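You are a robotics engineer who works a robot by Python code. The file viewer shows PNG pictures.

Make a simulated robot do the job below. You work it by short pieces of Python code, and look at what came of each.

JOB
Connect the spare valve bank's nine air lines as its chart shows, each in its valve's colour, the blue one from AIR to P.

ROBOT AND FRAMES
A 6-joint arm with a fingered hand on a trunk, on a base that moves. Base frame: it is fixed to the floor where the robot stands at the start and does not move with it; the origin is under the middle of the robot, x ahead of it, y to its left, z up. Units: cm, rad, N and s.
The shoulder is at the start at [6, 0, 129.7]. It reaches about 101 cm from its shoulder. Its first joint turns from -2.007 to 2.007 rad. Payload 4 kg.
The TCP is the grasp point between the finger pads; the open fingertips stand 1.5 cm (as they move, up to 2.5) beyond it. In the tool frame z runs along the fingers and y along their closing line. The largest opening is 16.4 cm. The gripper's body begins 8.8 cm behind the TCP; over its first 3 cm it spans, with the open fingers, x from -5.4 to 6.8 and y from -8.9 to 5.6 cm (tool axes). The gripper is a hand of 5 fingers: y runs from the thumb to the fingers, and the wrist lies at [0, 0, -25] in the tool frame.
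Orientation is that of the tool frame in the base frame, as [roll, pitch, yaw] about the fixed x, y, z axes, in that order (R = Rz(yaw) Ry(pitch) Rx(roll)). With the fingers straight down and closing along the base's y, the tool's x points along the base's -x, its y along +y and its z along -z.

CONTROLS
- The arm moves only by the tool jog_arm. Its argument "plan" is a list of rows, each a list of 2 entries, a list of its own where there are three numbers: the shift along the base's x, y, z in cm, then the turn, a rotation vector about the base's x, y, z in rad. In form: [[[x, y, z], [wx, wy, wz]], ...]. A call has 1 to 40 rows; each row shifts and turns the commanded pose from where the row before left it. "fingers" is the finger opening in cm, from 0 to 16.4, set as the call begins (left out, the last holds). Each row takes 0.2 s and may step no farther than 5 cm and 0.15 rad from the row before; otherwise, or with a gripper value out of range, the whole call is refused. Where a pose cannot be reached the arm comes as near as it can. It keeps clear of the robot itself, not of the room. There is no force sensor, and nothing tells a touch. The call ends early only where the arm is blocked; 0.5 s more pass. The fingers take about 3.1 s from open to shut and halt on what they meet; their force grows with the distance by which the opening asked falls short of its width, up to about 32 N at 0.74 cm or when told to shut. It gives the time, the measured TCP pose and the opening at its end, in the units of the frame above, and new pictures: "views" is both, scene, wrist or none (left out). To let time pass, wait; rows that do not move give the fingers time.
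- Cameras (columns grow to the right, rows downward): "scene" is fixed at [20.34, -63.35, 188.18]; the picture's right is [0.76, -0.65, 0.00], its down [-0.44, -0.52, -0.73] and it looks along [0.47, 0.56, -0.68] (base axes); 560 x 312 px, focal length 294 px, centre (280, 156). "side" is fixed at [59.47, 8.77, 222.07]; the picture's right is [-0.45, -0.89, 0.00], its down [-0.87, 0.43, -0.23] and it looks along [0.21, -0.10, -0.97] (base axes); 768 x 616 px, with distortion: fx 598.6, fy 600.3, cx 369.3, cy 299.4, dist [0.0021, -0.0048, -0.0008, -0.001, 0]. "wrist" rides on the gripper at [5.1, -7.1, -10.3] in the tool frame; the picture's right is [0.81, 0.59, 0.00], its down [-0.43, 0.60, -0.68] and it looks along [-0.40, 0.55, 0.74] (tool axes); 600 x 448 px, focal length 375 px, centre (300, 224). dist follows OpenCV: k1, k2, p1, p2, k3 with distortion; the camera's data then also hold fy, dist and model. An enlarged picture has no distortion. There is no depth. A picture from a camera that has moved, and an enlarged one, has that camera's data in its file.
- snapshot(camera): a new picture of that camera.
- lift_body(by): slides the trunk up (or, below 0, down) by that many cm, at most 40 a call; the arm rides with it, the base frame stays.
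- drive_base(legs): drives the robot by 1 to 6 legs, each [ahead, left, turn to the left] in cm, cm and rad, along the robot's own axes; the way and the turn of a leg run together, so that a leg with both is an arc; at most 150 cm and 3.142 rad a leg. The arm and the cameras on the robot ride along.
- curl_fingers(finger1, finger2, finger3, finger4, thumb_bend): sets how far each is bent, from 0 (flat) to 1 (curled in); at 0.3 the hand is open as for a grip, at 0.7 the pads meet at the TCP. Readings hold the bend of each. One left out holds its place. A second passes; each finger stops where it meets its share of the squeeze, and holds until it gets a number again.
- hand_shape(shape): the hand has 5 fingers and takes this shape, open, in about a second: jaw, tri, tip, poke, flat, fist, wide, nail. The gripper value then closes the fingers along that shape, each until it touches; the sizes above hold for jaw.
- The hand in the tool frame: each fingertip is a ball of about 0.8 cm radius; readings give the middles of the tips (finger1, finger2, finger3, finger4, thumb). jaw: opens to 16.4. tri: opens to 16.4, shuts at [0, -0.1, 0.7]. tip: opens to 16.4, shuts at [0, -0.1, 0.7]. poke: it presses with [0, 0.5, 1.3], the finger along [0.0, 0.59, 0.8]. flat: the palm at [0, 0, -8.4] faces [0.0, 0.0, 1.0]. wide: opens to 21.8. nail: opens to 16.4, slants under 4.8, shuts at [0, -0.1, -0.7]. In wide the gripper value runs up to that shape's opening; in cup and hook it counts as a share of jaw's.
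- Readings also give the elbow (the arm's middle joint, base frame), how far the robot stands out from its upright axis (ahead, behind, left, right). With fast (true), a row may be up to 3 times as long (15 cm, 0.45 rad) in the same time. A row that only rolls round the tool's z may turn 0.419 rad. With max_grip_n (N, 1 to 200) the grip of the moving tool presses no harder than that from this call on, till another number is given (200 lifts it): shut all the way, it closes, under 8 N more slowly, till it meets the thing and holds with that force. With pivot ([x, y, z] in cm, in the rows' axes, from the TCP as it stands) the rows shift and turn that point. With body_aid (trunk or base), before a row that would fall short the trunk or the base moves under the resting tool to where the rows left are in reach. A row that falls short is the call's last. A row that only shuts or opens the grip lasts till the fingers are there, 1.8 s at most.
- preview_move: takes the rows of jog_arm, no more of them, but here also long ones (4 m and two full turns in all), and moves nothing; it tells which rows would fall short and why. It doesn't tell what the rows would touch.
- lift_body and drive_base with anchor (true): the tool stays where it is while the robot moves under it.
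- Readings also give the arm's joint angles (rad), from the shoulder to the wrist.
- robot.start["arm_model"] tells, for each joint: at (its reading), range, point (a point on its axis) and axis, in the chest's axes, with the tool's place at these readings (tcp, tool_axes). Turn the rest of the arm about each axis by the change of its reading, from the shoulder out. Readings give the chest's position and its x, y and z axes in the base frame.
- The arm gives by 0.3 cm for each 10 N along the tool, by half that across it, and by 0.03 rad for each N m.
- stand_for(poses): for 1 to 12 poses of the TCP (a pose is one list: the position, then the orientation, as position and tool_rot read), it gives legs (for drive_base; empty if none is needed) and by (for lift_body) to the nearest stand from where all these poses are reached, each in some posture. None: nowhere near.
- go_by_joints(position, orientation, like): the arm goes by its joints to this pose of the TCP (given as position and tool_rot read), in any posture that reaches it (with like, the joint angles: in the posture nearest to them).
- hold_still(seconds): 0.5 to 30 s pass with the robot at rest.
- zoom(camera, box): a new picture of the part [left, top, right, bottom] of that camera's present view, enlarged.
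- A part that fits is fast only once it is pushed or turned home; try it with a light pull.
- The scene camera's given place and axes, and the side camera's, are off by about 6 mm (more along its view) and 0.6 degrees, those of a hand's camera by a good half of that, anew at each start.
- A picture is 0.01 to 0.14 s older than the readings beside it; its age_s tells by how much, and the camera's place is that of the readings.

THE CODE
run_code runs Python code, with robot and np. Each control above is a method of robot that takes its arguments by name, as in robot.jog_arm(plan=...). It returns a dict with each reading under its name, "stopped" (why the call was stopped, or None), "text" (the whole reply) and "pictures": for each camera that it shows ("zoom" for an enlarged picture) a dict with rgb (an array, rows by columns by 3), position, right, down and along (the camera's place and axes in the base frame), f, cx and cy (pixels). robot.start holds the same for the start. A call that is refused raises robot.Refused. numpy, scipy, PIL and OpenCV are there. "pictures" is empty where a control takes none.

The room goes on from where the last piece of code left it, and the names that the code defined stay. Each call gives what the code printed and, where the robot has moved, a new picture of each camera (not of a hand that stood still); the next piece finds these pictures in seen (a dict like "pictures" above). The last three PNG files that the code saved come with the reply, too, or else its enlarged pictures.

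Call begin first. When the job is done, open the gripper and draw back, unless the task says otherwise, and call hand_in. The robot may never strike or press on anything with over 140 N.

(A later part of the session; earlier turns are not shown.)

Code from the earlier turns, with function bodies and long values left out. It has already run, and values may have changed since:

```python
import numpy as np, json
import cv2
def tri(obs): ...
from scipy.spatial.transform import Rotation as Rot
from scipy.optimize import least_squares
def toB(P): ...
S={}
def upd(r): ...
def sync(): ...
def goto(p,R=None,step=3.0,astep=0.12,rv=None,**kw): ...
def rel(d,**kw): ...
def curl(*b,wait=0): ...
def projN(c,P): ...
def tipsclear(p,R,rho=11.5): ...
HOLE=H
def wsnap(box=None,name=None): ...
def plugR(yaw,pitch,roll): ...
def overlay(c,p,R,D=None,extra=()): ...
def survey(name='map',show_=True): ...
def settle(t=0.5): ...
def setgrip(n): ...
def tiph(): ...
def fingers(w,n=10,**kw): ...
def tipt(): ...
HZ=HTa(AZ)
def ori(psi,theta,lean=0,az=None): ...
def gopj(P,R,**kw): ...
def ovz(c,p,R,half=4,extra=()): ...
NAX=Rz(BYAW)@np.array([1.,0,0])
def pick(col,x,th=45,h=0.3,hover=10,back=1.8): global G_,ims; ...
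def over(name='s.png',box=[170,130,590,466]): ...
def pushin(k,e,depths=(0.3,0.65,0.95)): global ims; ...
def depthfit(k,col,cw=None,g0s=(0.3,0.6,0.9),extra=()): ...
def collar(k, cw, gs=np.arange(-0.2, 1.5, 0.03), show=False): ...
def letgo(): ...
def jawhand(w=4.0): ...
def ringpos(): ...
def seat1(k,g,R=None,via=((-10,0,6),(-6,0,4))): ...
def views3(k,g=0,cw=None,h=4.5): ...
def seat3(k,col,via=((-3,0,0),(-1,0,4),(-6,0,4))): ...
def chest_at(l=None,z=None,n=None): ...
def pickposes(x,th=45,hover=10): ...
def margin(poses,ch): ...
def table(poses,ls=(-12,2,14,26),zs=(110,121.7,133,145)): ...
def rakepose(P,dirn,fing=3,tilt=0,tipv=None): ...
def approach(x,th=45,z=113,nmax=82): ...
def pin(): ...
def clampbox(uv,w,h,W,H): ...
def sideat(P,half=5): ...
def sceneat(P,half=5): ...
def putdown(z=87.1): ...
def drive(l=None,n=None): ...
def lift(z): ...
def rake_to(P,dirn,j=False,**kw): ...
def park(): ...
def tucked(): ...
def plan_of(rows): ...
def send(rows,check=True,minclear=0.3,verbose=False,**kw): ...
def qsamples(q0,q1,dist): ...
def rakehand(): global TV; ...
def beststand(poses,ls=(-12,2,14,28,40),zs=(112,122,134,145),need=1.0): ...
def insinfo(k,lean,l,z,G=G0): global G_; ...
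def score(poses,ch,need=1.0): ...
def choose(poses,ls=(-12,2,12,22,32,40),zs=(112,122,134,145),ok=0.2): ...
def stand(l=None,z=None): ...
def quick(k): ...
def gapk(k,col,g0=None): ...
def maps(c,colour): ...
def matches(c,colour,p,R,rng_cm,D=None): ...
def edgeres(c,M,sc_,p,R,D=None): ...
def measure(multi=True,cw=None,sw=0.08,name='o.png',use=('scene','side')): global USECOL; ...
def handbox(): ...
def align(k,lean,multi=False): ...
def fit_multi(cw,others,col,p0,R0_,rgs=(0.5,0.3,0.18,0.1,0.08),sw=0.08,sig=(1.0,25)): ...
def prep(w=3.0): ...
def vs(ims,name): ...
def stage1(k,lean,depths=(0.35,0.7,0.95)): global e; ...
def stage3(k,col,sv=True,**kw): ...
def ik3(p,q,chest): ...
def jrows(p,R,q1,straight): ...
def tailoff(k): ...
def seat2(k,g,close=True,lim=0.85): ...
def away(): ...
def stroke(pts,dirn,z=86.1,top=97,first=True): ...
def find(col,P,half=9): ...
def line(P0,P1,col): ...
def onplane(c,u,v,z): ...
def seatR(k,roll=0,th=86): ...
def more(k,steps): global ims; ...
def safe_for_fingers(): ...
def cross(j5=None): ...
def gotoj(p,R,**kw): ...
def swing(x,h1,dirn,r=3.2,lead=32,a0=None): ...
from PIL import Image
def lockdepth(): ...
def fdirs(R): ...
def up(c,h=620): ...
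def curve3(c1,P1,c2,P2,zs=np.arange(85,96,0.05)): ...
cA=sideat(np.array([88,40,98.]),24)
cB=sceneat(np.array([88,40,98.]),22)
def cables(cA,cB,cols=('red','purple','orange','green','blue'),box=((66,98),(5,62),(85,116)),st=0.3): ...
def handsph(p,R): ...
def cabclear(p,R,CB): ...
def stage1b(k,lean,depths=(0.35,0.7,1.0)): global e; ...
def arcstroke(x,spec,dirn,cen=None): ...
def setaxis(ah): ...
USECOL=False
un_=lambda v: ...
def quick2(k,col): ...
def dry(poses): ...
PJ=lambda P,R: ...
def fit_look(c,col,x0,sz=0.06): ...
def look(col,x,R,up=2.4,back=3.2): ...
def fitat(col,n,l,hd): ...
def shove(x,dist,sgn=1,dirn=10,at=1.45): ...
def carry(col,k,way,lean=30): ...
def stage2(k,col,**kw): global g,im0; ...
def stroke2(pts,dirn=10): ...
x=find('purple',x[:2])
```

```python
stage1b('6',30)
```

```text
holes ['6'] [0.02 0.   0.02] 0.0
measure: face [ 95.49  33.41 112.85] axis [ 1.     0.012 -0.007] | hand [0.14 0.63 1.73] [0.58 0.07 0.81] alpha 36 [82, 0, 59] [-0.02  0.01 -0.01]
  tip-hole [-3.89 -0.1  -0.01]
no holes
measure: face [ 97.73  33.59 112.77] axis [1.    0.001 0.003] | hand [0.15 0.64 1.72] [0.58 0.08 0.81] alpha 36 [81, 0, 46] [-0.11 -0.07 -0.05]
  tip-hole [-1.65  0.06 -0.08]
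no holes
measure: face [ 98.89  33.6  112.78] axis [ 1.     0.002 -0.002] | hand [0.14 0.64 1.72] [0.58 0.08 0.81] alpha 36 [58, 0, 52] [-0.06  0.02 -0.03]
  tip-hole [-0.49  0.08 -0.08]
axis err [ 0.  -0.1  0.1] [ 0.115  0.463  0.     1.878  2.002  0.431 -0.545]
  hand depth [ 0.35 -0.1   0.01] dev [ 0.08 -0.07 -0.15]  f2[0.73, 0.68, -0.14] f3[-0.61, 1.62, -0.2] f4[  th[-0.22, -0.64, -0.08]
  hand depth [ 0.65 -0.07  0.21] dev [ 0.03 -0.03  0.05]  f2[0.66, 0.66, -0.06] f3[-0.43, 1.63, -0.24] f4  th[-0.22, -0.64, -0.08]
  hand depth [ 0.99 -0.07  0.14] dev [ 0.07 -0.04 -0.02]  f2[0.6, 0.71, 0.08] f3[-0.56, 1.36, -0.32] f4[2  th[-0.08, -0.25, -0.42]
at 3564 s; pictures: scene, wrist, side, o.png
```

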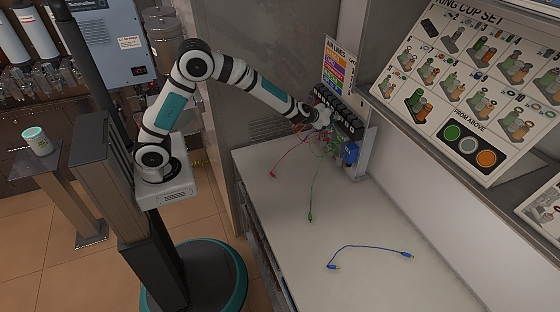

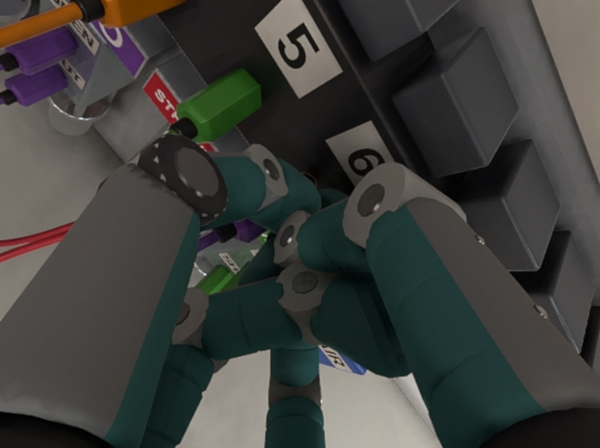

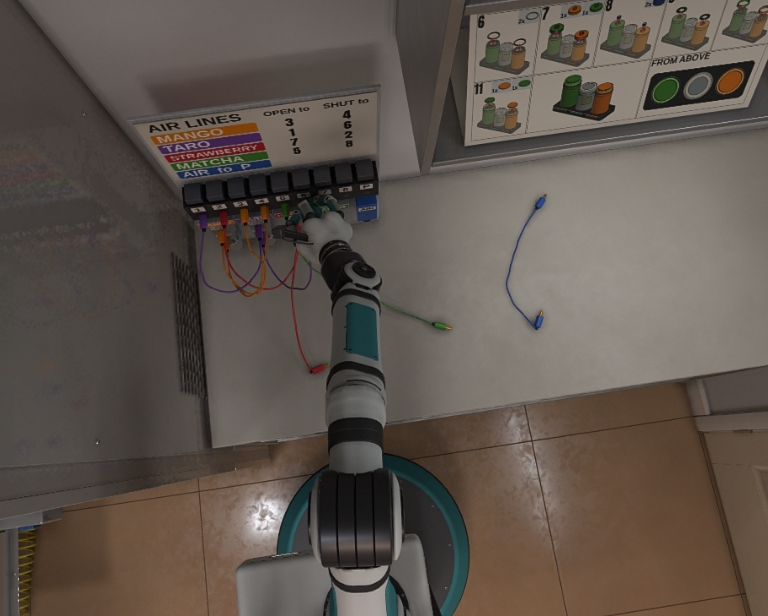

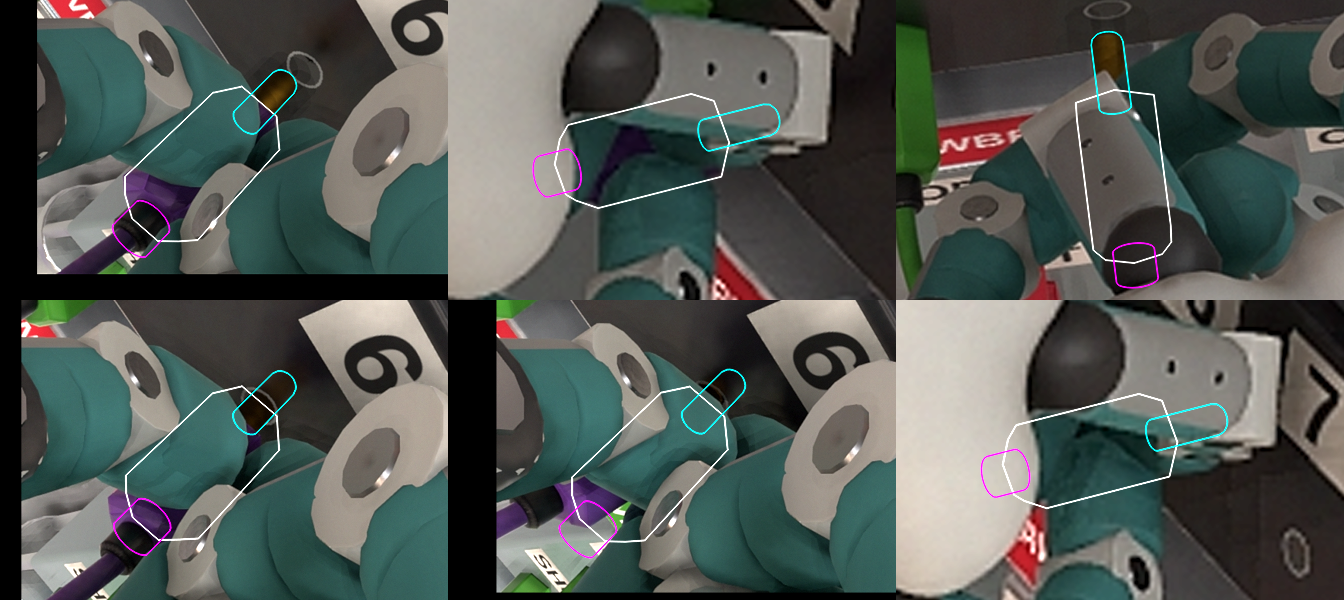

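```python
k='6';P=HOLE[k]-2*NAX
cw=wsnap([190,130,390,280]);cs=[sceneat(P,3),sideat(P,3)]
vs([np.hstack([np.clip(cw['rgb']*2.2,0,255).astype('u1')]+[np.clip(ovz(c,HOLE[k]-1.0*NAX,plugR(0,0,30))*2.0,0,255).astype('u1') for c in cs])],'o.png');print(tiph(),S['r']['bend'],(S['p']-S['cp']).round(2))
```

```text
f1[-1.24, 0.94, -2.77] f2[0.6, 0.71, 0.08] f3[-0.56, 1.36, -0.32] f4[2.15, -0.02, -5.16] th[-0.08, -0.25, -0.42] [0.9, 0.72, 0.71, 1.0, 0.69] [ 0.09 -0.04 -0.1 ]
at 3564 s; pictures: o.png
```

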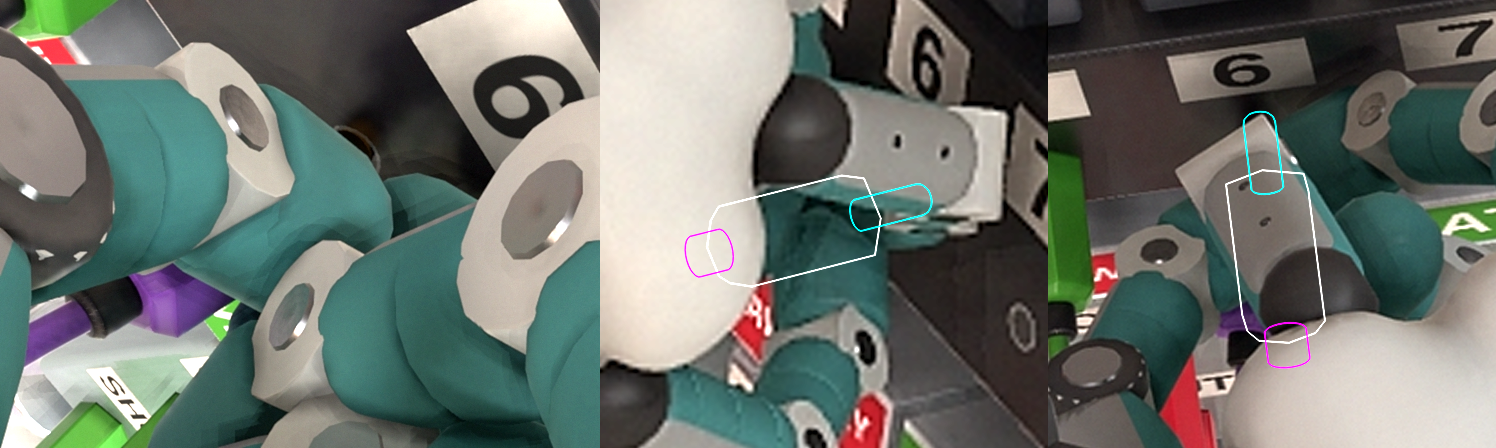

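```python
Pc0=HOLE[k]-(1.0+3.03)*NAX
cS=cs[1];uv0,z0=projN(cS,Pc0);sc_=cS['f']/z0
def f(Q):
    return np.r_[(projN(cw,Q)[0]-[113,303])/(cw['f']/13),(projN(cS,Q)[0]-uv0)/sc_-np.array([-0.6,0.03])]
so=least_squares(f,Pc0);Q=so.x;print('collar-hole',(Q-HOLE[k]).round(2),so.fun.round(2))
v=HOLE[k]-Q;L=np.linalg.norm(v);print('gap',round(L-3.03,2),'axis',(v/L).round(3))
a=v/L;Rp=Rot.from_rotvec(np.cross(NAX,a)).as_matrix()@plugR(0,0,30);pf_=Q+3.03*a
vs([np.hstack([np.clip(overlay(cw,pf_,Rp)*2.2,0,255).astype('u1')]+[np.clip(ovz(c,pf_,Rp)*2.0,0,255).astype('u1') for c in cs])],'o.png')
T=np.array(S['r']['fingertips']);W=S['p']+T@S['R'].T-HOLE[k];print(W.round(2))
for i in (1,2,4):
    d=S['p']+S['R']@T[i]-pf_;t=d@a;print(i,'along',round(t,2),'radial',(d-t*a).round(2),round(np.linalg.norm(d-t*a),2))
```

```text
collar-hole [-3.67  0.64 -0.66] [-0.03  0.03 -0.01 -0.04]
gap 0.75 axis [ 0.97  -0.168  0.175]
[[-4.81 -1.26  1.17]
 [-1.45 -0.75  1.22]
 [-2.4  -1.13  0.28]
 [-4.85 -2.05  5.36]
 [-2.32  0.17  1.33]]
1 along -0.32 radial [-0.42 -0.93  1.4 ] 1.74
2 along -1.34 radial [-0.37 -1.48  0.64] 1.66
4 along -1.3 radial [-0.34 -0.17  1.69] 1.74
at 3564 s; pictures: o.png
```

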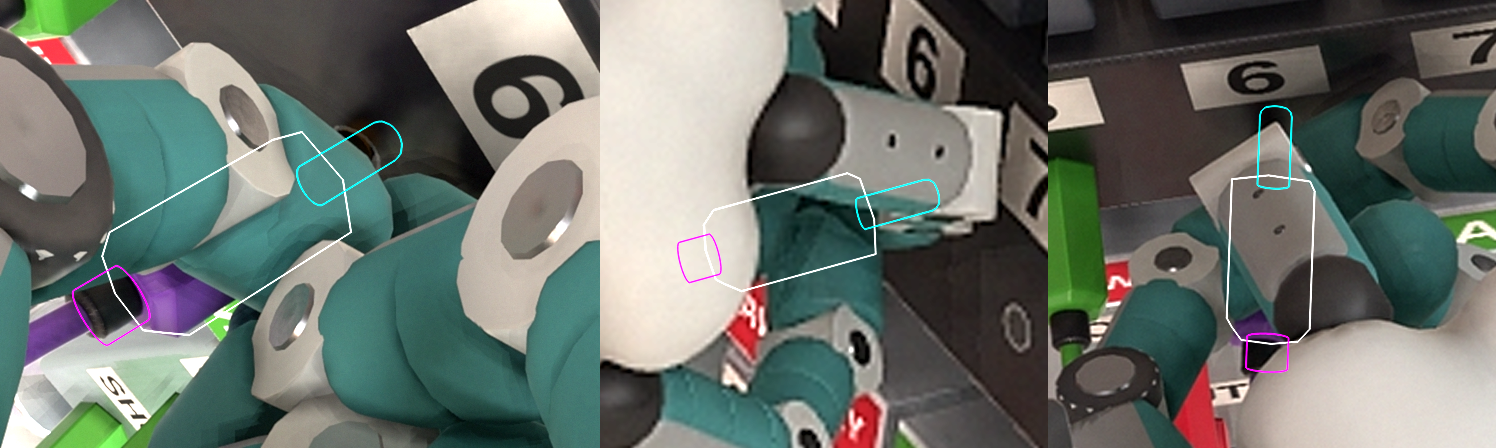

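```python
curl(None,.62,.62,None,.62,wait=0.5);print(tiph(),(S['p']-S['cp']).round(2))
cw=wsnap([190,130,390,280]);cs=[sceneat(P,3),sideat(P,3)]
p0=HOLE[k]-0.75*NAX
vs([np.hstack([np.clip(overlay(cw,p0,plugR(0,0,30))*2.2,0,255).astype('u1')]+[np.clip(ovz(c,p0,plugR(0,0,30))*2.0,0,255).astype('u1') for c in cs])],'o.png')
```

```text
f1[-1.24, 0.94, -2.77] f2[1.49, 1.0, 0.44] f3[-0.8, 2.54, 0.27] f4[2.15, -0.02, -5.16] th[-0.48, -1.63, -0.24] [ 0.04  0.01 -0.13]
at 3566 s; pictures: scene, wrist, side, o.png
```

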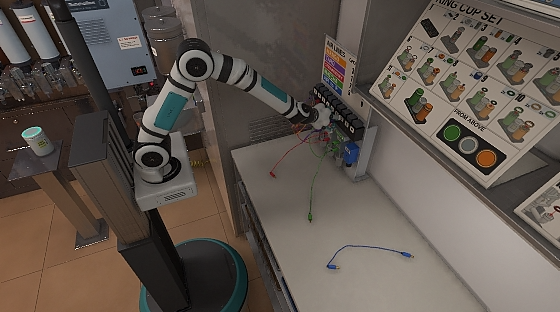

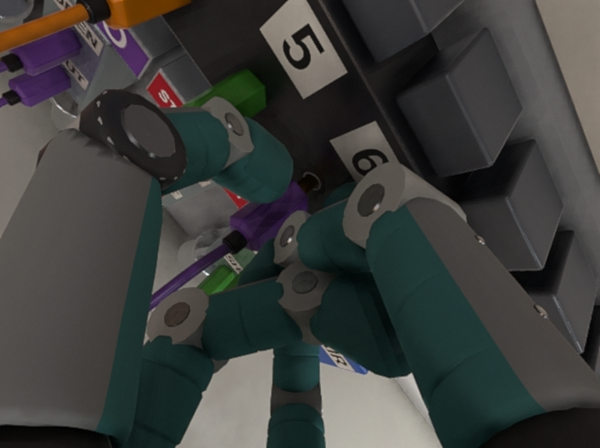

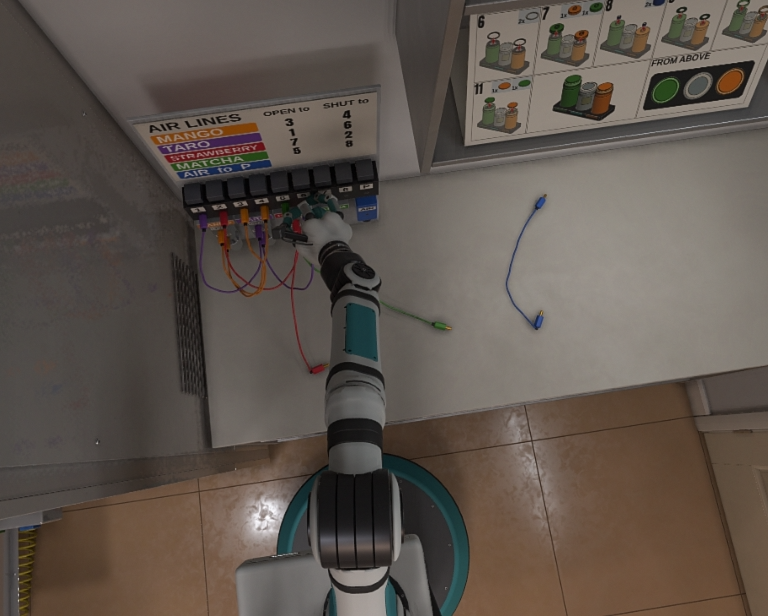

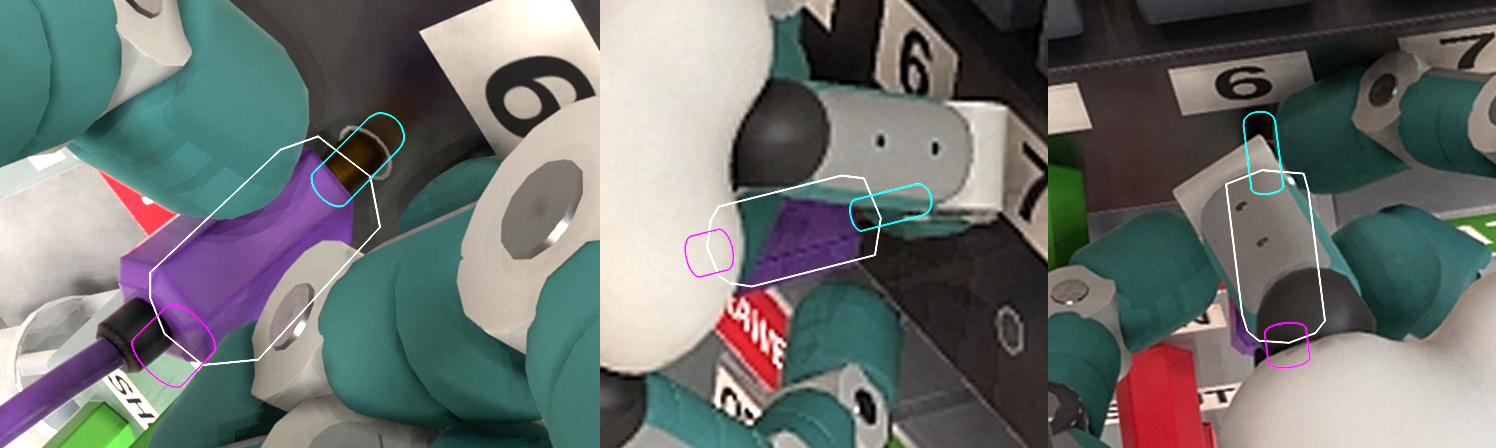

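```python
def fit_inhole(k,col,cams,g0=1.0,wts=None):
    global USECOL
    un=lambda v:(HOLE[k]+[0.15,0,0]-(v[0]+0.15)*plugR(v[1],v[2],0)[:,0],plugR(v[1],v[2],v[3]))
    res=[];USECOL=True
    try:
      for y0,p0 in ((0,0),(-5,6),(-8,3),(-2,9)):
        for roll in (0,20,40):
            v=np.array([g0,y0,p0,roll,0,0,0],float)
            for rg in (0.3,0.18,0.1):
                p,R=un(v);Ms=[matches(c,col,p-(v[4:] if 'tp' in c else 0),R,rg) for c in cams];fs=rg/0.1
                def f(v):
                    p,R=un(v);r=np.concatenate([edgeres(c,M,s_,p-(v[4:] if 'tp' in c else 0),R)/0.03 for c,(M,s_) in zip(cams,Ms)])
                    return np.r_[np.sign(r)*fs*np.sqrt(np.log1p((r/fs)**2)),v[1:3]/10.0,(v[3]-roll)/20,v[4:]/0.04]
                v=least_squares(f,v,max_nfev=25).x
            p,R=un(v);n=sum(int((np.abs(edgeres(c,M,s_,p-(v[4:] if 'tp' in c else 0),R))<0.025).sum()) for c,(M,s_) in zip(cams,Ms))
            res.append((n,v,p,R))
    finally: USECOL=False
    res.sort(key=lambda r:-r[0]);[print(r[0],r[1].round(2)) for r in res[:3]];return res[0]
n_,v,pf_,Rp=fit_inhole('6','purple',[cw]+cs)
vs([np.hstack([np.clip(overlay(cw,pf_-v[4:],Rp)*2.2,0,255).astype('u1')]+[np.clip(ovz(c,pf_,Rp)*2.0,0,255).astype('u1') for c in cs])],'o.png')
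a=Rp[:,0];T=np.array(S['r']['fingertips'])
print('face in hand',((S['R'].T@(pf_-v[4:]-S['p']))@HZ).round(2),((S['R'].T@a)@HZ).round(2))
for i in (1,2,4):
    d=S['p']+v[4:]+S['R']@T[i]-pf_;t=d@a;print(i,'along',round(t,2),'radial',(d-t*a).round(2),round(np.linalg.norm(d-t*a),2))
```

```text
79 [ 0.85 -1.47  7.16 15.04 -0.01 -0.14  0.06]
76 [ 0.89 -1.21  5.9   9.11 -0.01 -0.15  0.05]
76 [ 0.85 -1.98  7.29 75.04 -0.01 -0.11  0.07]
face in hand [-0.3   0.52  1.57] [0.68 0.05 0.73]
1 along 0.41 radial [-0.25 -1.27  1.7 ] 2.13
2 along -1.2 radial [-0.01 -2.11 -0.38] 2.15
4 along -1.55 radial [-0.19  1.45  1.84] 2.35
at 3566 s; pictures: o.png
```

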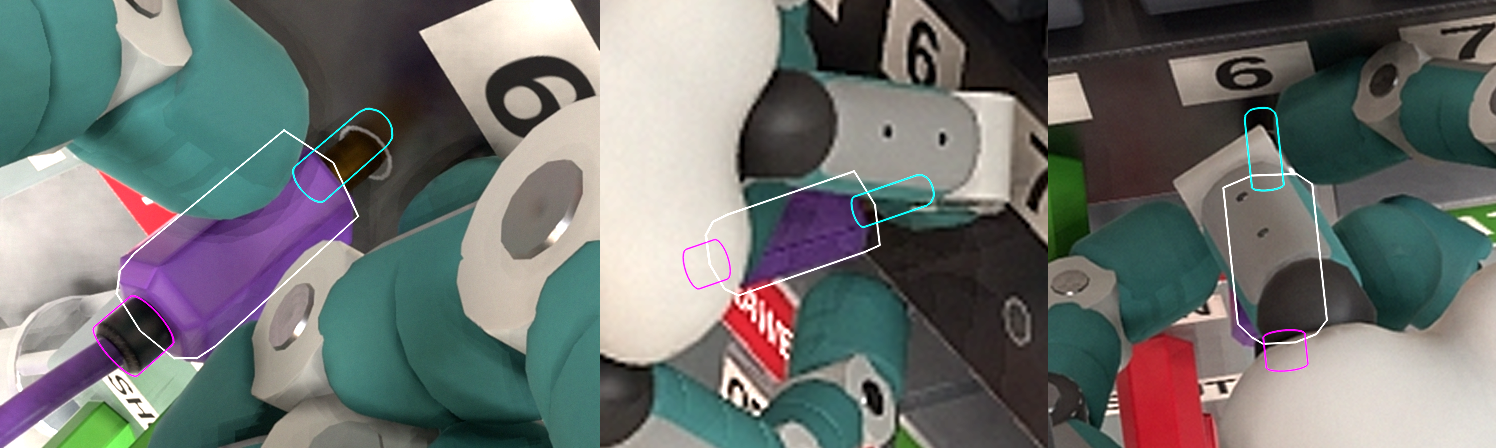

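```python
d=S['R']@HZ@(-np.array([1.0,0.1,0.25]));print(d.round(2))
rel(d,step=0.4);setgrip(14)
for i in range(2): curl(None,0.8,0.8,None,0.8,wait=1.0)
print(tiph(),(S['p']-S['cp']).round(2))
cw=wsnap([190,130,390,280]);cs=[sceneat(P,3),sideat(P,3)]
p0=HOLE[k]-1.0*NAX
vs([np.hstack([np.clip(overlay(cw,p0,plugR(0,0,30))*2.2,0,255).astype('u1')]+[np.clip(ovz(c,p0,plugR(0,0,30))*2.0,0,255).astype('u1') for c in cs])],'o.png')
```

```text
[-0.79  0.3  -0.59]
f1[-1.15, 1.03, -2.89] f2[1.09, 0.56, 0.29] f3[-0.59, 1.28, 0.31] f4[2.27, 0.08, -5.3] th[0.25, 0.82, -0.92] [ 0.21  0.08 -0.08]
at 3572 s; pictures: scene, wrist, side, o.png
```

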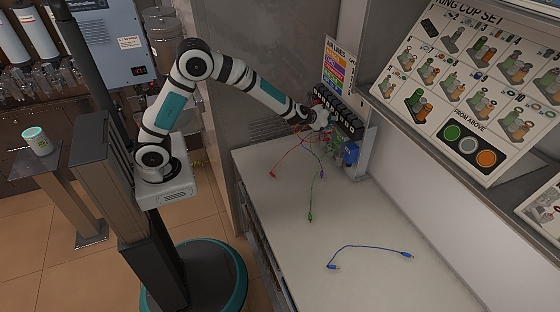

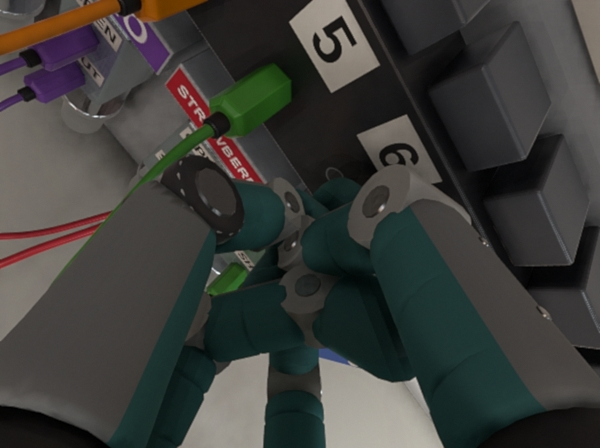

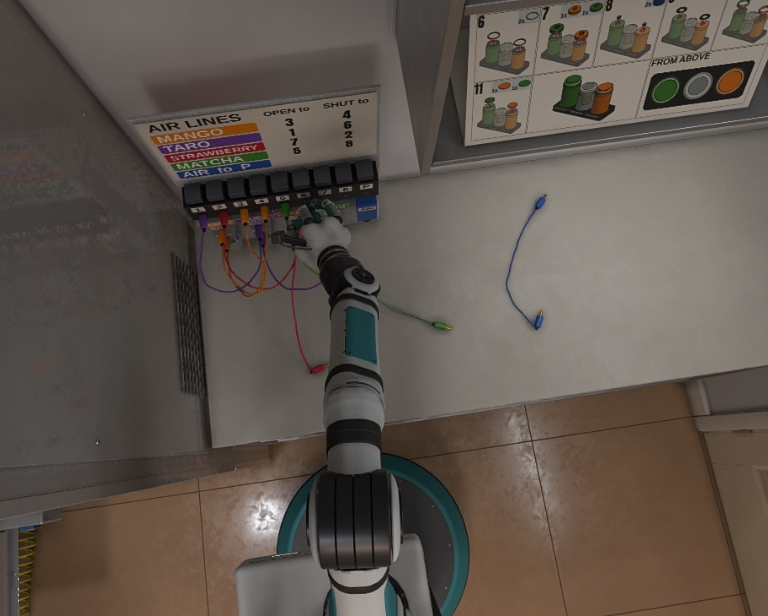

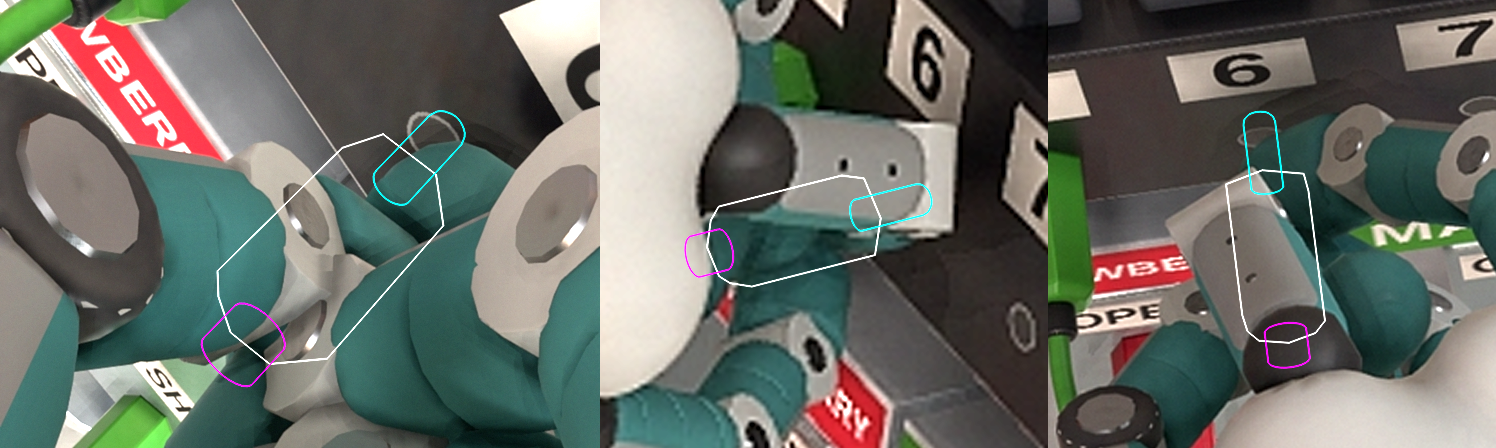

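```python
rel([-3,0,2],step=1.0);rel([-8,-1,4])
away();park();out=survey()
c1=sideat(np.array([90,30,92.]),12)
gopj([66,42,122],ori(0,30,5),spin=True);settle()
c2=sceneat(np.array([90,30,94.]),13)
vs([np.hstack([up(c1,560),up(c2,560)])],'o.png')
```

```text
0 blue [ 76.5  -15.23] -28.6 (152, 0.008)
1 blue [104.81 -21.87] -42.8 (139, 0.007)
2 green [77.12  6.87] -112.7 (159, 0.014)
3 red [72.11 35.86] -74.0 (164, 0.013)
Traceback (most recent call last):
  File "code47", line 16, in gopj
    def gopj(P,R,**kw): return gotoj(np.array(P,float)-R@PINT,R,**kw)
                               ~~~~~^^^^^^^^^^^^^^^^^^^^^^^^^^^^^^^^^
  File "code178", line 18, in gotoj
    try: return _gotoj2(p,R,**kw)
                ~~~~~~~^^^^^^^^^^
  File "code140", line 3, in gotoj
    try: return _gotoj1(p,R,**kw)
                ~~~~~~~^^^^^^^^^^
  File "code128", line 3, in gotoj
    if q1 is None: raise RuntimeError('no ik %s'%(allik(p,R),))
                   ^^^^^^^^^^^^^^^^^^^^^^^^^^^^^^^^^^^^^^^^^^^^
RuntimeError: no ik (array([-0.28 , -0.314,  0.   ,  2.375, -0.115,  0.634,  1.64 ]), array([-0.28 , -0.314,  0.   ,  2.375,  3.026, -0.634, -1.502]), np.float64(0.12986020676244225))
at 3584 s; pictures: scene, wrist, side, map.png
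```

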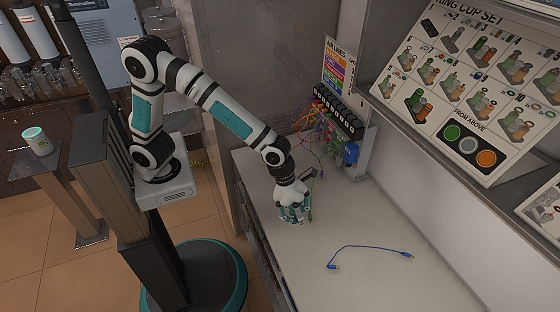

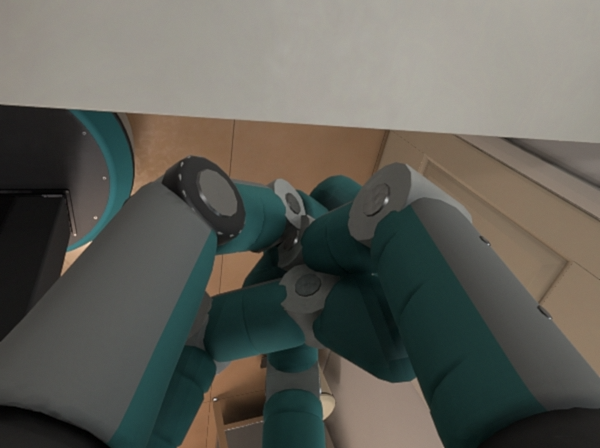

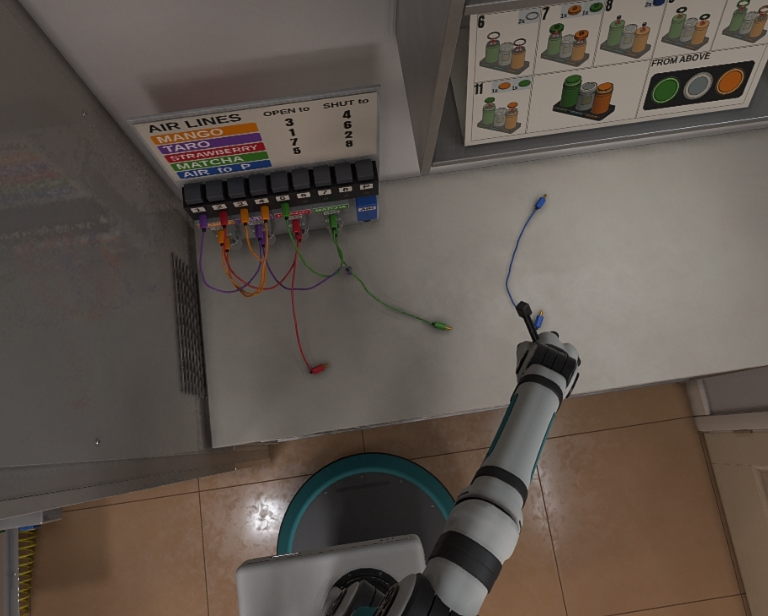

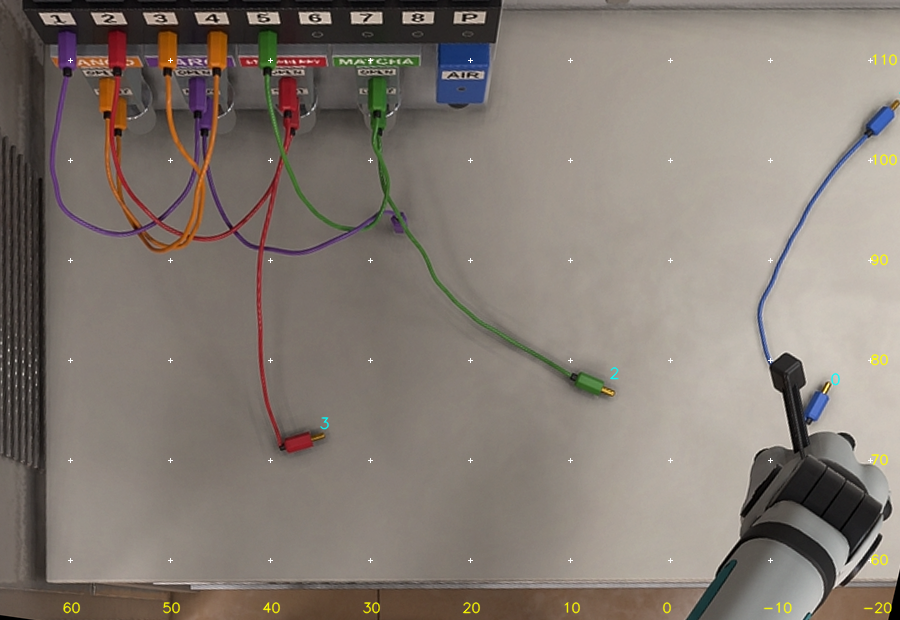

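```python
gopj([74,38,122],ori(0,35,5),spin=True);settle()
c2=sceneat(np.array([91,31,94.]),11)
vs([np.hstack([up(c1,620),up(c2,620)[:,60:1060]])],'o.png')
```

```text
at 3589 s; pictures: scene, wrist, side, o.png
```

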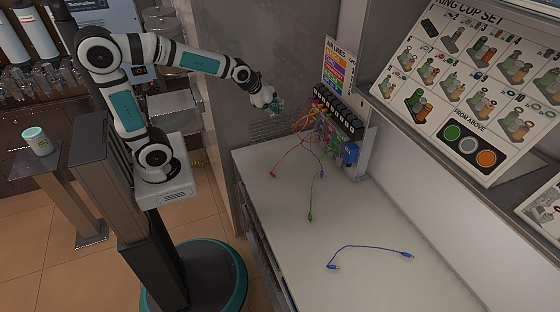

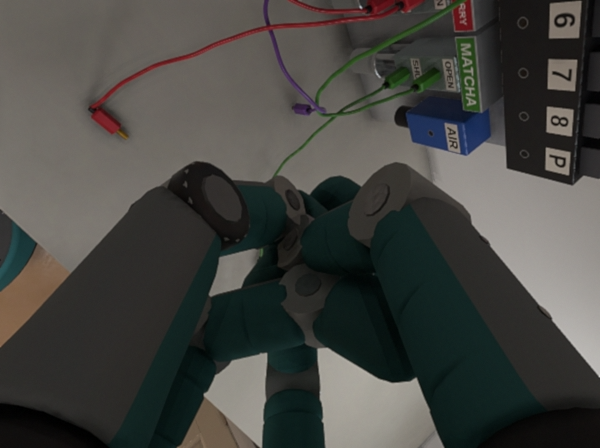

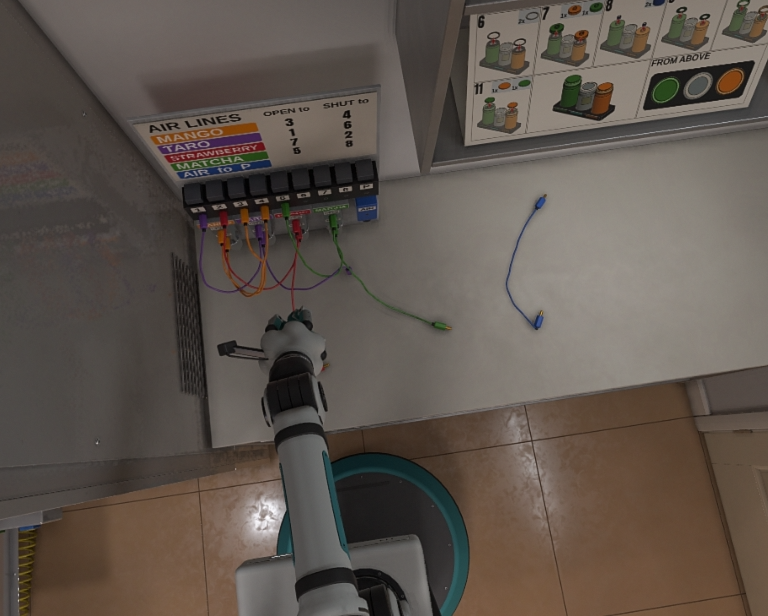

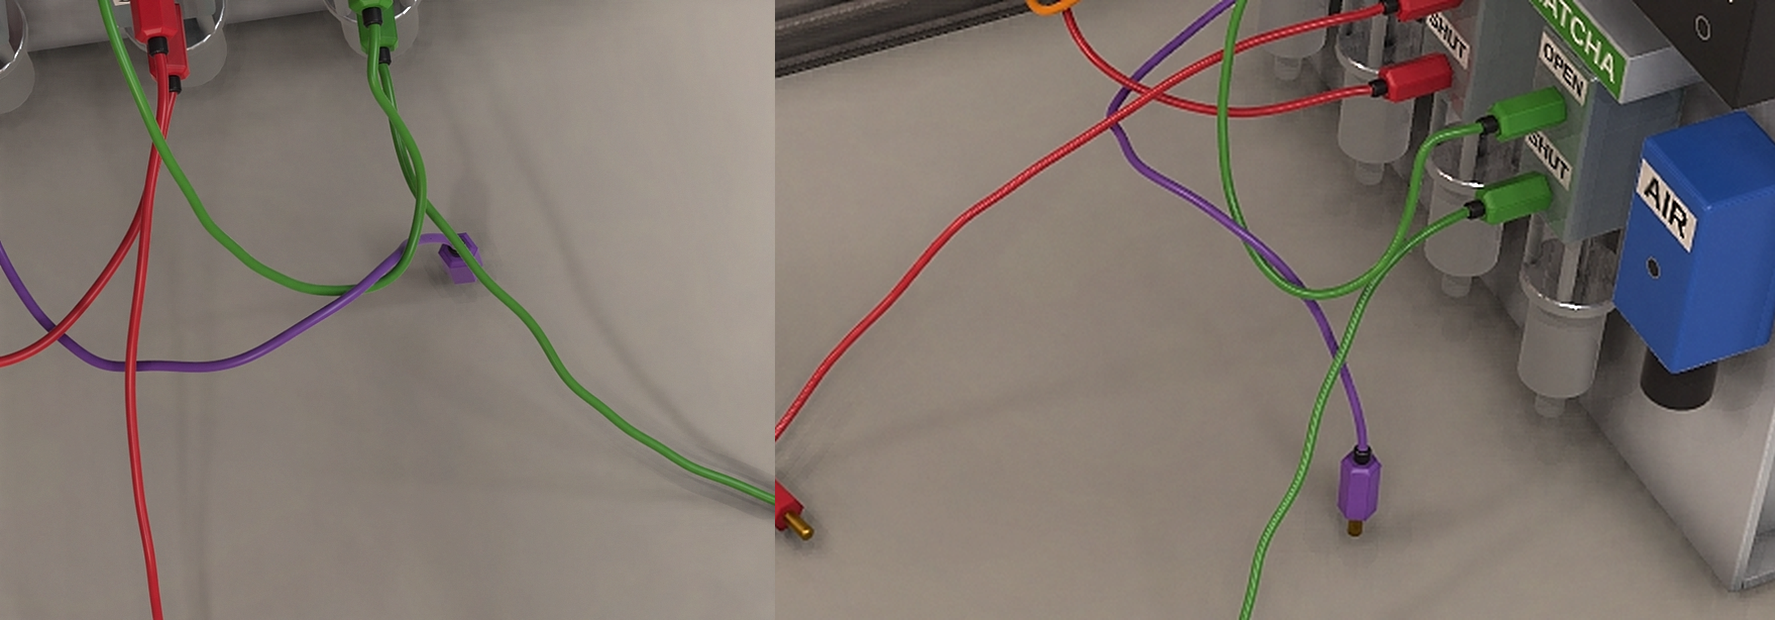

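```python
def curve3z(c1,P1,c2,P2,zs=np.arange(84.5,114,0.05)): return curve3(c1,P1,c2,P2,zs)
s1=c1['rgb'].shape[0]/620;s2=c2['rgb'].shape[0]/620;off=np.array([775-60,0])
A=lambda P:np.array(P,float)*s1;Bc=lambda P:(np.array(P,float)-off)*s2
pu=curve3z(c1,A([(20,290),(60,335),(110,366),(170,366),(230,362),(280,340),(330,310),(380,272)]),c2,Bc([(1225,3),(1170,48),(1125,90),(1112,120),(1135,160),(1190,192),(1250,238),(1290,275),(1320,315)]))
gr=curve3z(c1,A([(130,80),(165,160),(210,228),(265,273),(330,292),(385,283)]),c2,Bc([(1238,3),(1224,80),(1222,150),(1235,220),(1265,270),(1305,296),(1345,292),(1385,265)]))
rd=curve3z(c1,A([(150,180),(138,280),(131,370),(135,470),(150,580)]),c2,Bc([(1380,10),(1300,30),(1220,58),(1115,120),(1030,175),(965,218),(890,300),(820,370),(778,430)]))
print('purple\n',pu.round(1),'\ngreen\n',gr.round(1),'\nred\n',rd.round(1))
print('collar',tri([(c1,*A([(455,250)])[0]),(c2,*Bc([(1361,453)])[0])]))
print('q',S['q'],S['chest'][0]);over()
```

```text
purple
 [[ 94.1  44.6  88.5]
 [ 90.9  42.7  92.6]
 [ 87.9  40.3  97.9]
 [ 86.8  37.9 100.6]
 [ 85.9  35.5 103.6]
 [ 87.4  33.9 100. ]
 [ 88.3  32.   99.7]
 [ 89.9  30.1  98.4]] 
green
 [[103.1  39.5  86. ]
 [ 99.3  38.4  86.6]
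 [ 95.5  36.8  88.8]
 [ 91.6  34.5  94.4]
 [ 88.9  31.9  99.9]
 [ 86.9  29.7 107.3]] 
red
 [[ 93.3  37.7 102.4]
 [ 90.2  38.7 100.6]
 [ 87.5  39.5  98.5]
 [ 84.2  40.   96.4]
 [ 80.6  40.2  93.8]]
collar (array([93.061, 27.243, 89.335]), [0.05, 0.05])
q [-0.119 -0.208  0.     2.257 -0.002  0.475  1.412] [ 20.47   32.036 122.04 ]
at 3589 s; pictures: s.png
```

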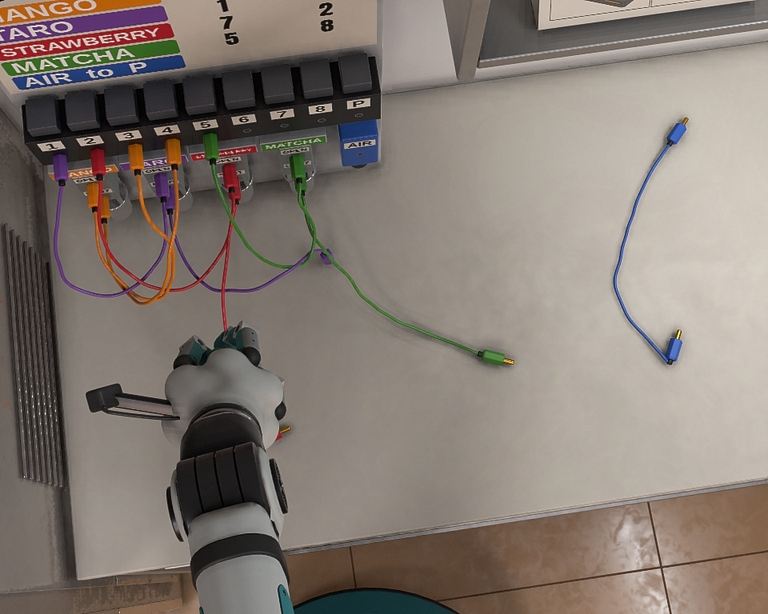

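```python
cw=wsnap([190,0,410,164])
def carve(cams,col,box,st=0.2,dil=1):
    Gd=np.stack(np.meshgrid(*[np.arange(a,b,st) for a,b in box],indexing='ij'),-1).reshape(-1,3);ok=np.ones(len(Gd),bool)
    for c in cams:
        u=np.round(projN(c,Gd)[0]).astype(int);m=cv2.dilate((maps(c,col)[0]>0.4).astype('u1'),np.ones((2*dil+1,2*dil+1)))>0;h,w=m.shape
        ok&=(u[:,0]>=0)&(u[:,0]<w)&(u[:,1]>=0)&(u[:,1]<h);ok[ok]&=m[u[ok,1],u[ok,0]]
    return Gd[ok]
for col in ('purple','green'):
    Q=carve([c1,c2,cw],col,((82,98),(24,44),(88,112)),dil=2);print(col)
    for l in range(27,43):
        m=Q[np.abs(Q[:,1]-l)<0.25]
        if len(m): print(' ',l,len(m),m.mean(0).round(1),m.std(0).round(1))
Image.fromarray(np.clip(cw['rgb']*1.5,0,255).astype('u1')).save('o.png')
```

```text
purple
  27 164 [92.8 27.  88.8] [0.6 0.2 0.6]
  28 243 [93.1 28.  90.9] [0.6 0.2 1.9]
  29 20 [91.3 29.2 95.8] [0.4 0.  1. ]
  30 75 [90.  30.  98.3] [0.3 0.2 0.6]
  31 80 [89.1 31.  99.2] [0.3 0.2 0.6]
  32 81 [88.4 32.  99.6] [0.3 0.2 0.6]
  33 75 [87.9 33.  99.7] [0.3 0.2 0.6]
  34 87 [ 87.  34. 101.] [0.9 0.2 2.6]
  35 86 [ 86.7  35.  100.7] [0.7 0.2 1.9]
  36 100 [86.8 36.  99.9] [0.4 0.2 1. ]
  37 78 [87.  37.  99.3] [0.3 0.2 0.8]
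  38 74 [87.3 38.  98.9] [0.3 0.2 0.9]
  39 55 [87.5 38.9 98.6] [0.3 0.1 0.8]
  40 44 [87.8 40.  98.1] [0.3 0.2 0.7]
  41 48 [88.4 41.  97.9] [0.3 0.2 0.5]
green
  27 72 [91.4 27.  95.3] [0.4 0.2 0.4]
  28 277 [93.2 28.1 97.9] [0.9 0.1 1.3]
  29 402 [ 95.   28.9 100.2] [2.  0.2 2.7]
  30 54 [89.4 30.  98.6] [0.5 0.2 1.2]
  31 30 [ 88.1  31.1 102.9] [0.3 0.1 1.1]
  32 58 [ 88.9  32.  100.3] [0.5 0.2 1.5]
  33 50 [ 89.1  33.  101. ] [0.2 0.2 0.4]
  34 54 [ 89.3  34.  102.6] [0.2 0.2 0.4]
  35 63 [ 89.9  35.  104.7] [0.2 0.2 0.5]
  36 11 [ 90.5  35.8 106.3] [0.2 0.  0.2]
at 3589 s; pictures: o.png
```

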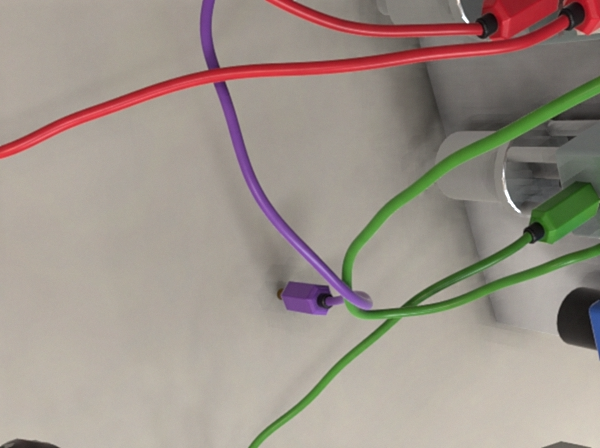

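```python
assert tipsclear(S['p'],S['R'],12.5)>2.0
setgrip(200);curl(.45,.45,.45,.45,.45,wait=1.5);upd(robot.hand_shape(shape='jaw'));fingers(4.0,12)
setgrip(6);curl(.67,.3,.67,.67,.67,wait=2.0);print(tipt())
RH=ori(0,90,0,az=204);T2=np.array(S['r']['fingertips'][1]);print(fdirs(RH),(RH@T2).round(1))
hk=lambda P,**kw:goto(np.array(P,float)-RH@T2,RH,**kw)
gotoj(np.array([78,34,106.])-RH@T2,RH,spin=True);print(S['q'])
hk([82,35,99]);hk([84,36.0,97.2],step=1.0);settle()
cA=sideat(np.array([88,34,100.]),8);cB=sceneat(np.array([88,34,100.]),10);cw=wsnap()
vs([np.hstack([up(cA,500),up(cB,500)]),np.clip(cw['rgb']*1.6,0,255).astype('u1')],'o.png')
```

```text
f1[1.44, -0.43, 0.7] f2[4.12, 5.75, 1.01] f3[-0.87, 1.18, 0.72] f4[-1.42, -0.45, 0.7] th[0.05, -1.47, 0.73]
[-132, -60, 12, 84, 156] [ 1.   3.6 -6.1]
Traceback (most recent call last):
  File "code277", line 6, in <module>
    gotoj(np.array([78,34,106.])-RH@T2,RH,spin=True);print(S['q'])
    ~~~~~^^^^^^^^^^^^^^^^^^^^^^^^^^^^^^^^^^^^^^^^^^^
  File "code178", line 18, in gotoj
    try: return _gotoj2(p,R,**kw)
                ~~~~~~~^^^^^^^^^^
  File "code140", line 3, in gotoj
    try: return _gotoj1(p,R,**kw)
                ~~~~~~~^^^^^^^^^^
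  File "code128", line 3, in gotoj
    if q1 is None: raise RuntimeError('no ik %s'%(allik(p,R),))
                   ^^^^^^^^^^^^^^^^^^^^^^^^^^^^^^^^^^^^^^^^^^^^
RuntimeError: no ik (array([0.069, 0.446, 0.   , 2.566, 3.077, 1.498, 1.158]), array([ 0.069,  0.446,  0.   ,  2.566, -0.065, -1.498, -1.984]), np.float64(0.11190400515503685))
at 3603 s; pictures: scene, wrist, side
```

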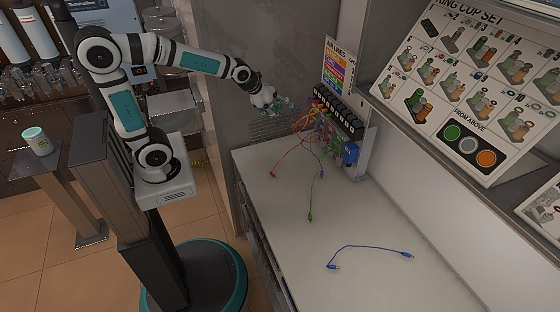

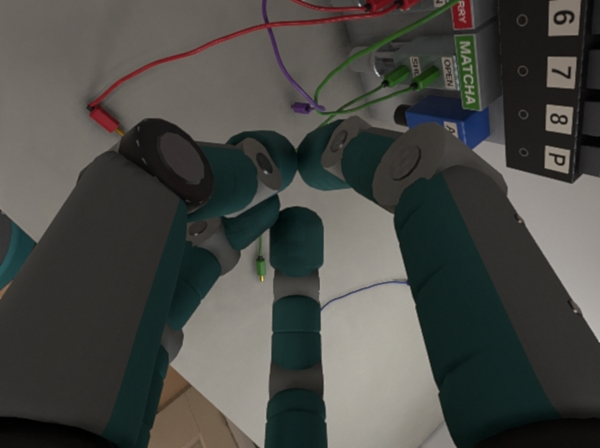

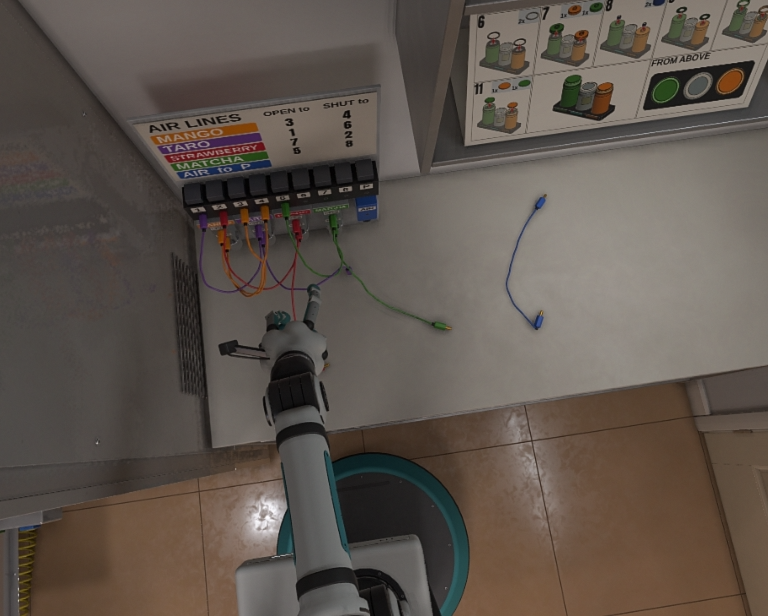

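```python
settle(1.0);print(tipt(),S['r']['bend'],toB(np.zeros(3)))
T2=np.array([5.3,7.3,0.7])
for th in (90,80):
  RH=ori(0,th,0,az=204)
  ps=[(np.array(P)-RH@T2,RH) for P in ([80,35,100],[89.8,36.3,97.2])]+[(np.array(P,float),RH) for P in ([86,27,114],[81,27,108],[81,27,97],[74,27,97])]
  for l,z in ((32,112),(22,112),(12,112),(2,112),(-12,112),(22,122),(2,122),(-12,122)):
    m=margin(ps,chest_at(l,z));print(th,l,z,round(m[0],2),None if m[1] is None else m[1].round(2),m[2])
over()
```

```text
f1[1.44, -0.43, 0.7] f2[4.74, 6.69, 0.76] f3[-0.87, 1.18, 0.72] f4[-1.42, -0.45, 0.7] th[0.05, -1.47, 0.73] [0.66, 0.34, 0.67, 0.67, 0.67] [0. 0. 0.]
90 32 112 -9 None None
90 22 112 -9 None None
90 12 112 -0.19 [-0.58  0.66  0.    2.52 -2.56  1.6   1.17] (np.float64(4.642251364876518), 'wrist', 'table')
90 2 112 -0.08 [-0.83  0.69  0.    2.34 -2.3   1.5   1.07] (np.float64(4.6421436805371155), 'wrist', 'table')
90 -12 112 0.01 [-1.04  0.8   0.    2.01 -2.07  1.4   0.86] (np.float64(4.642185768744035), 'wrist', 'table')
90 22 122 -0.48 [-0.21  1.04  0.    2.43  0.23 -1.89 -1.92] (np.float64(4.6505337235166895), 'wrist', 'table')
90 2 122 -0.19 [-0.83  1.01  0.    2.19 -2.31  1.61  1.19] (np.float64(4.642221877174656), 'wrist', 'table')
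90 -12 122 -0.05 [-1.04  1.06  0.    1.87 -2.09  1.47  0.97] (np.float64(4.642221027158904), 'wrist', 'table')
80 32 112 -9 None None
80 22 112 -9 None None
80 12 112 0.0 [-0.57  0.49  0.    2.57 -2.55  1.32  1.1 ] (np.float64(8.210569720535982), 'palm', 'table')
80 2 112 0.16 [-0.82  0.55  0.    2.38 -2.28  1.26  0.99] (np.float64(8.210567692063474), 'palm', 'table')
80 -12 112 0.21 [-1.03  0.69  0.    2.04 -2.    1.2   0.77] (np.float64(8.21056316294867), 'palm', 'table')
80 22 122 -0.23 [-0.21  0.88  0.    2.51  0.21 -1.64 -1.94] (np.float64(8.219555468609297), 'palm', 'table')
80 2 122 0.03 [-0.82  0.87  0.    2.26 -2.31  1.39  1.14] (np.float64(8.209971332210298), 'palm', 'table')
80 -12 122 0.15 [-1.03  0.95  0.    1.93 -2.05  1.27  0.92] (np.float64(8.210691005170656), 'palm', 'table')
at 3604 s; pictures: scene, wrist, side, s.png
```

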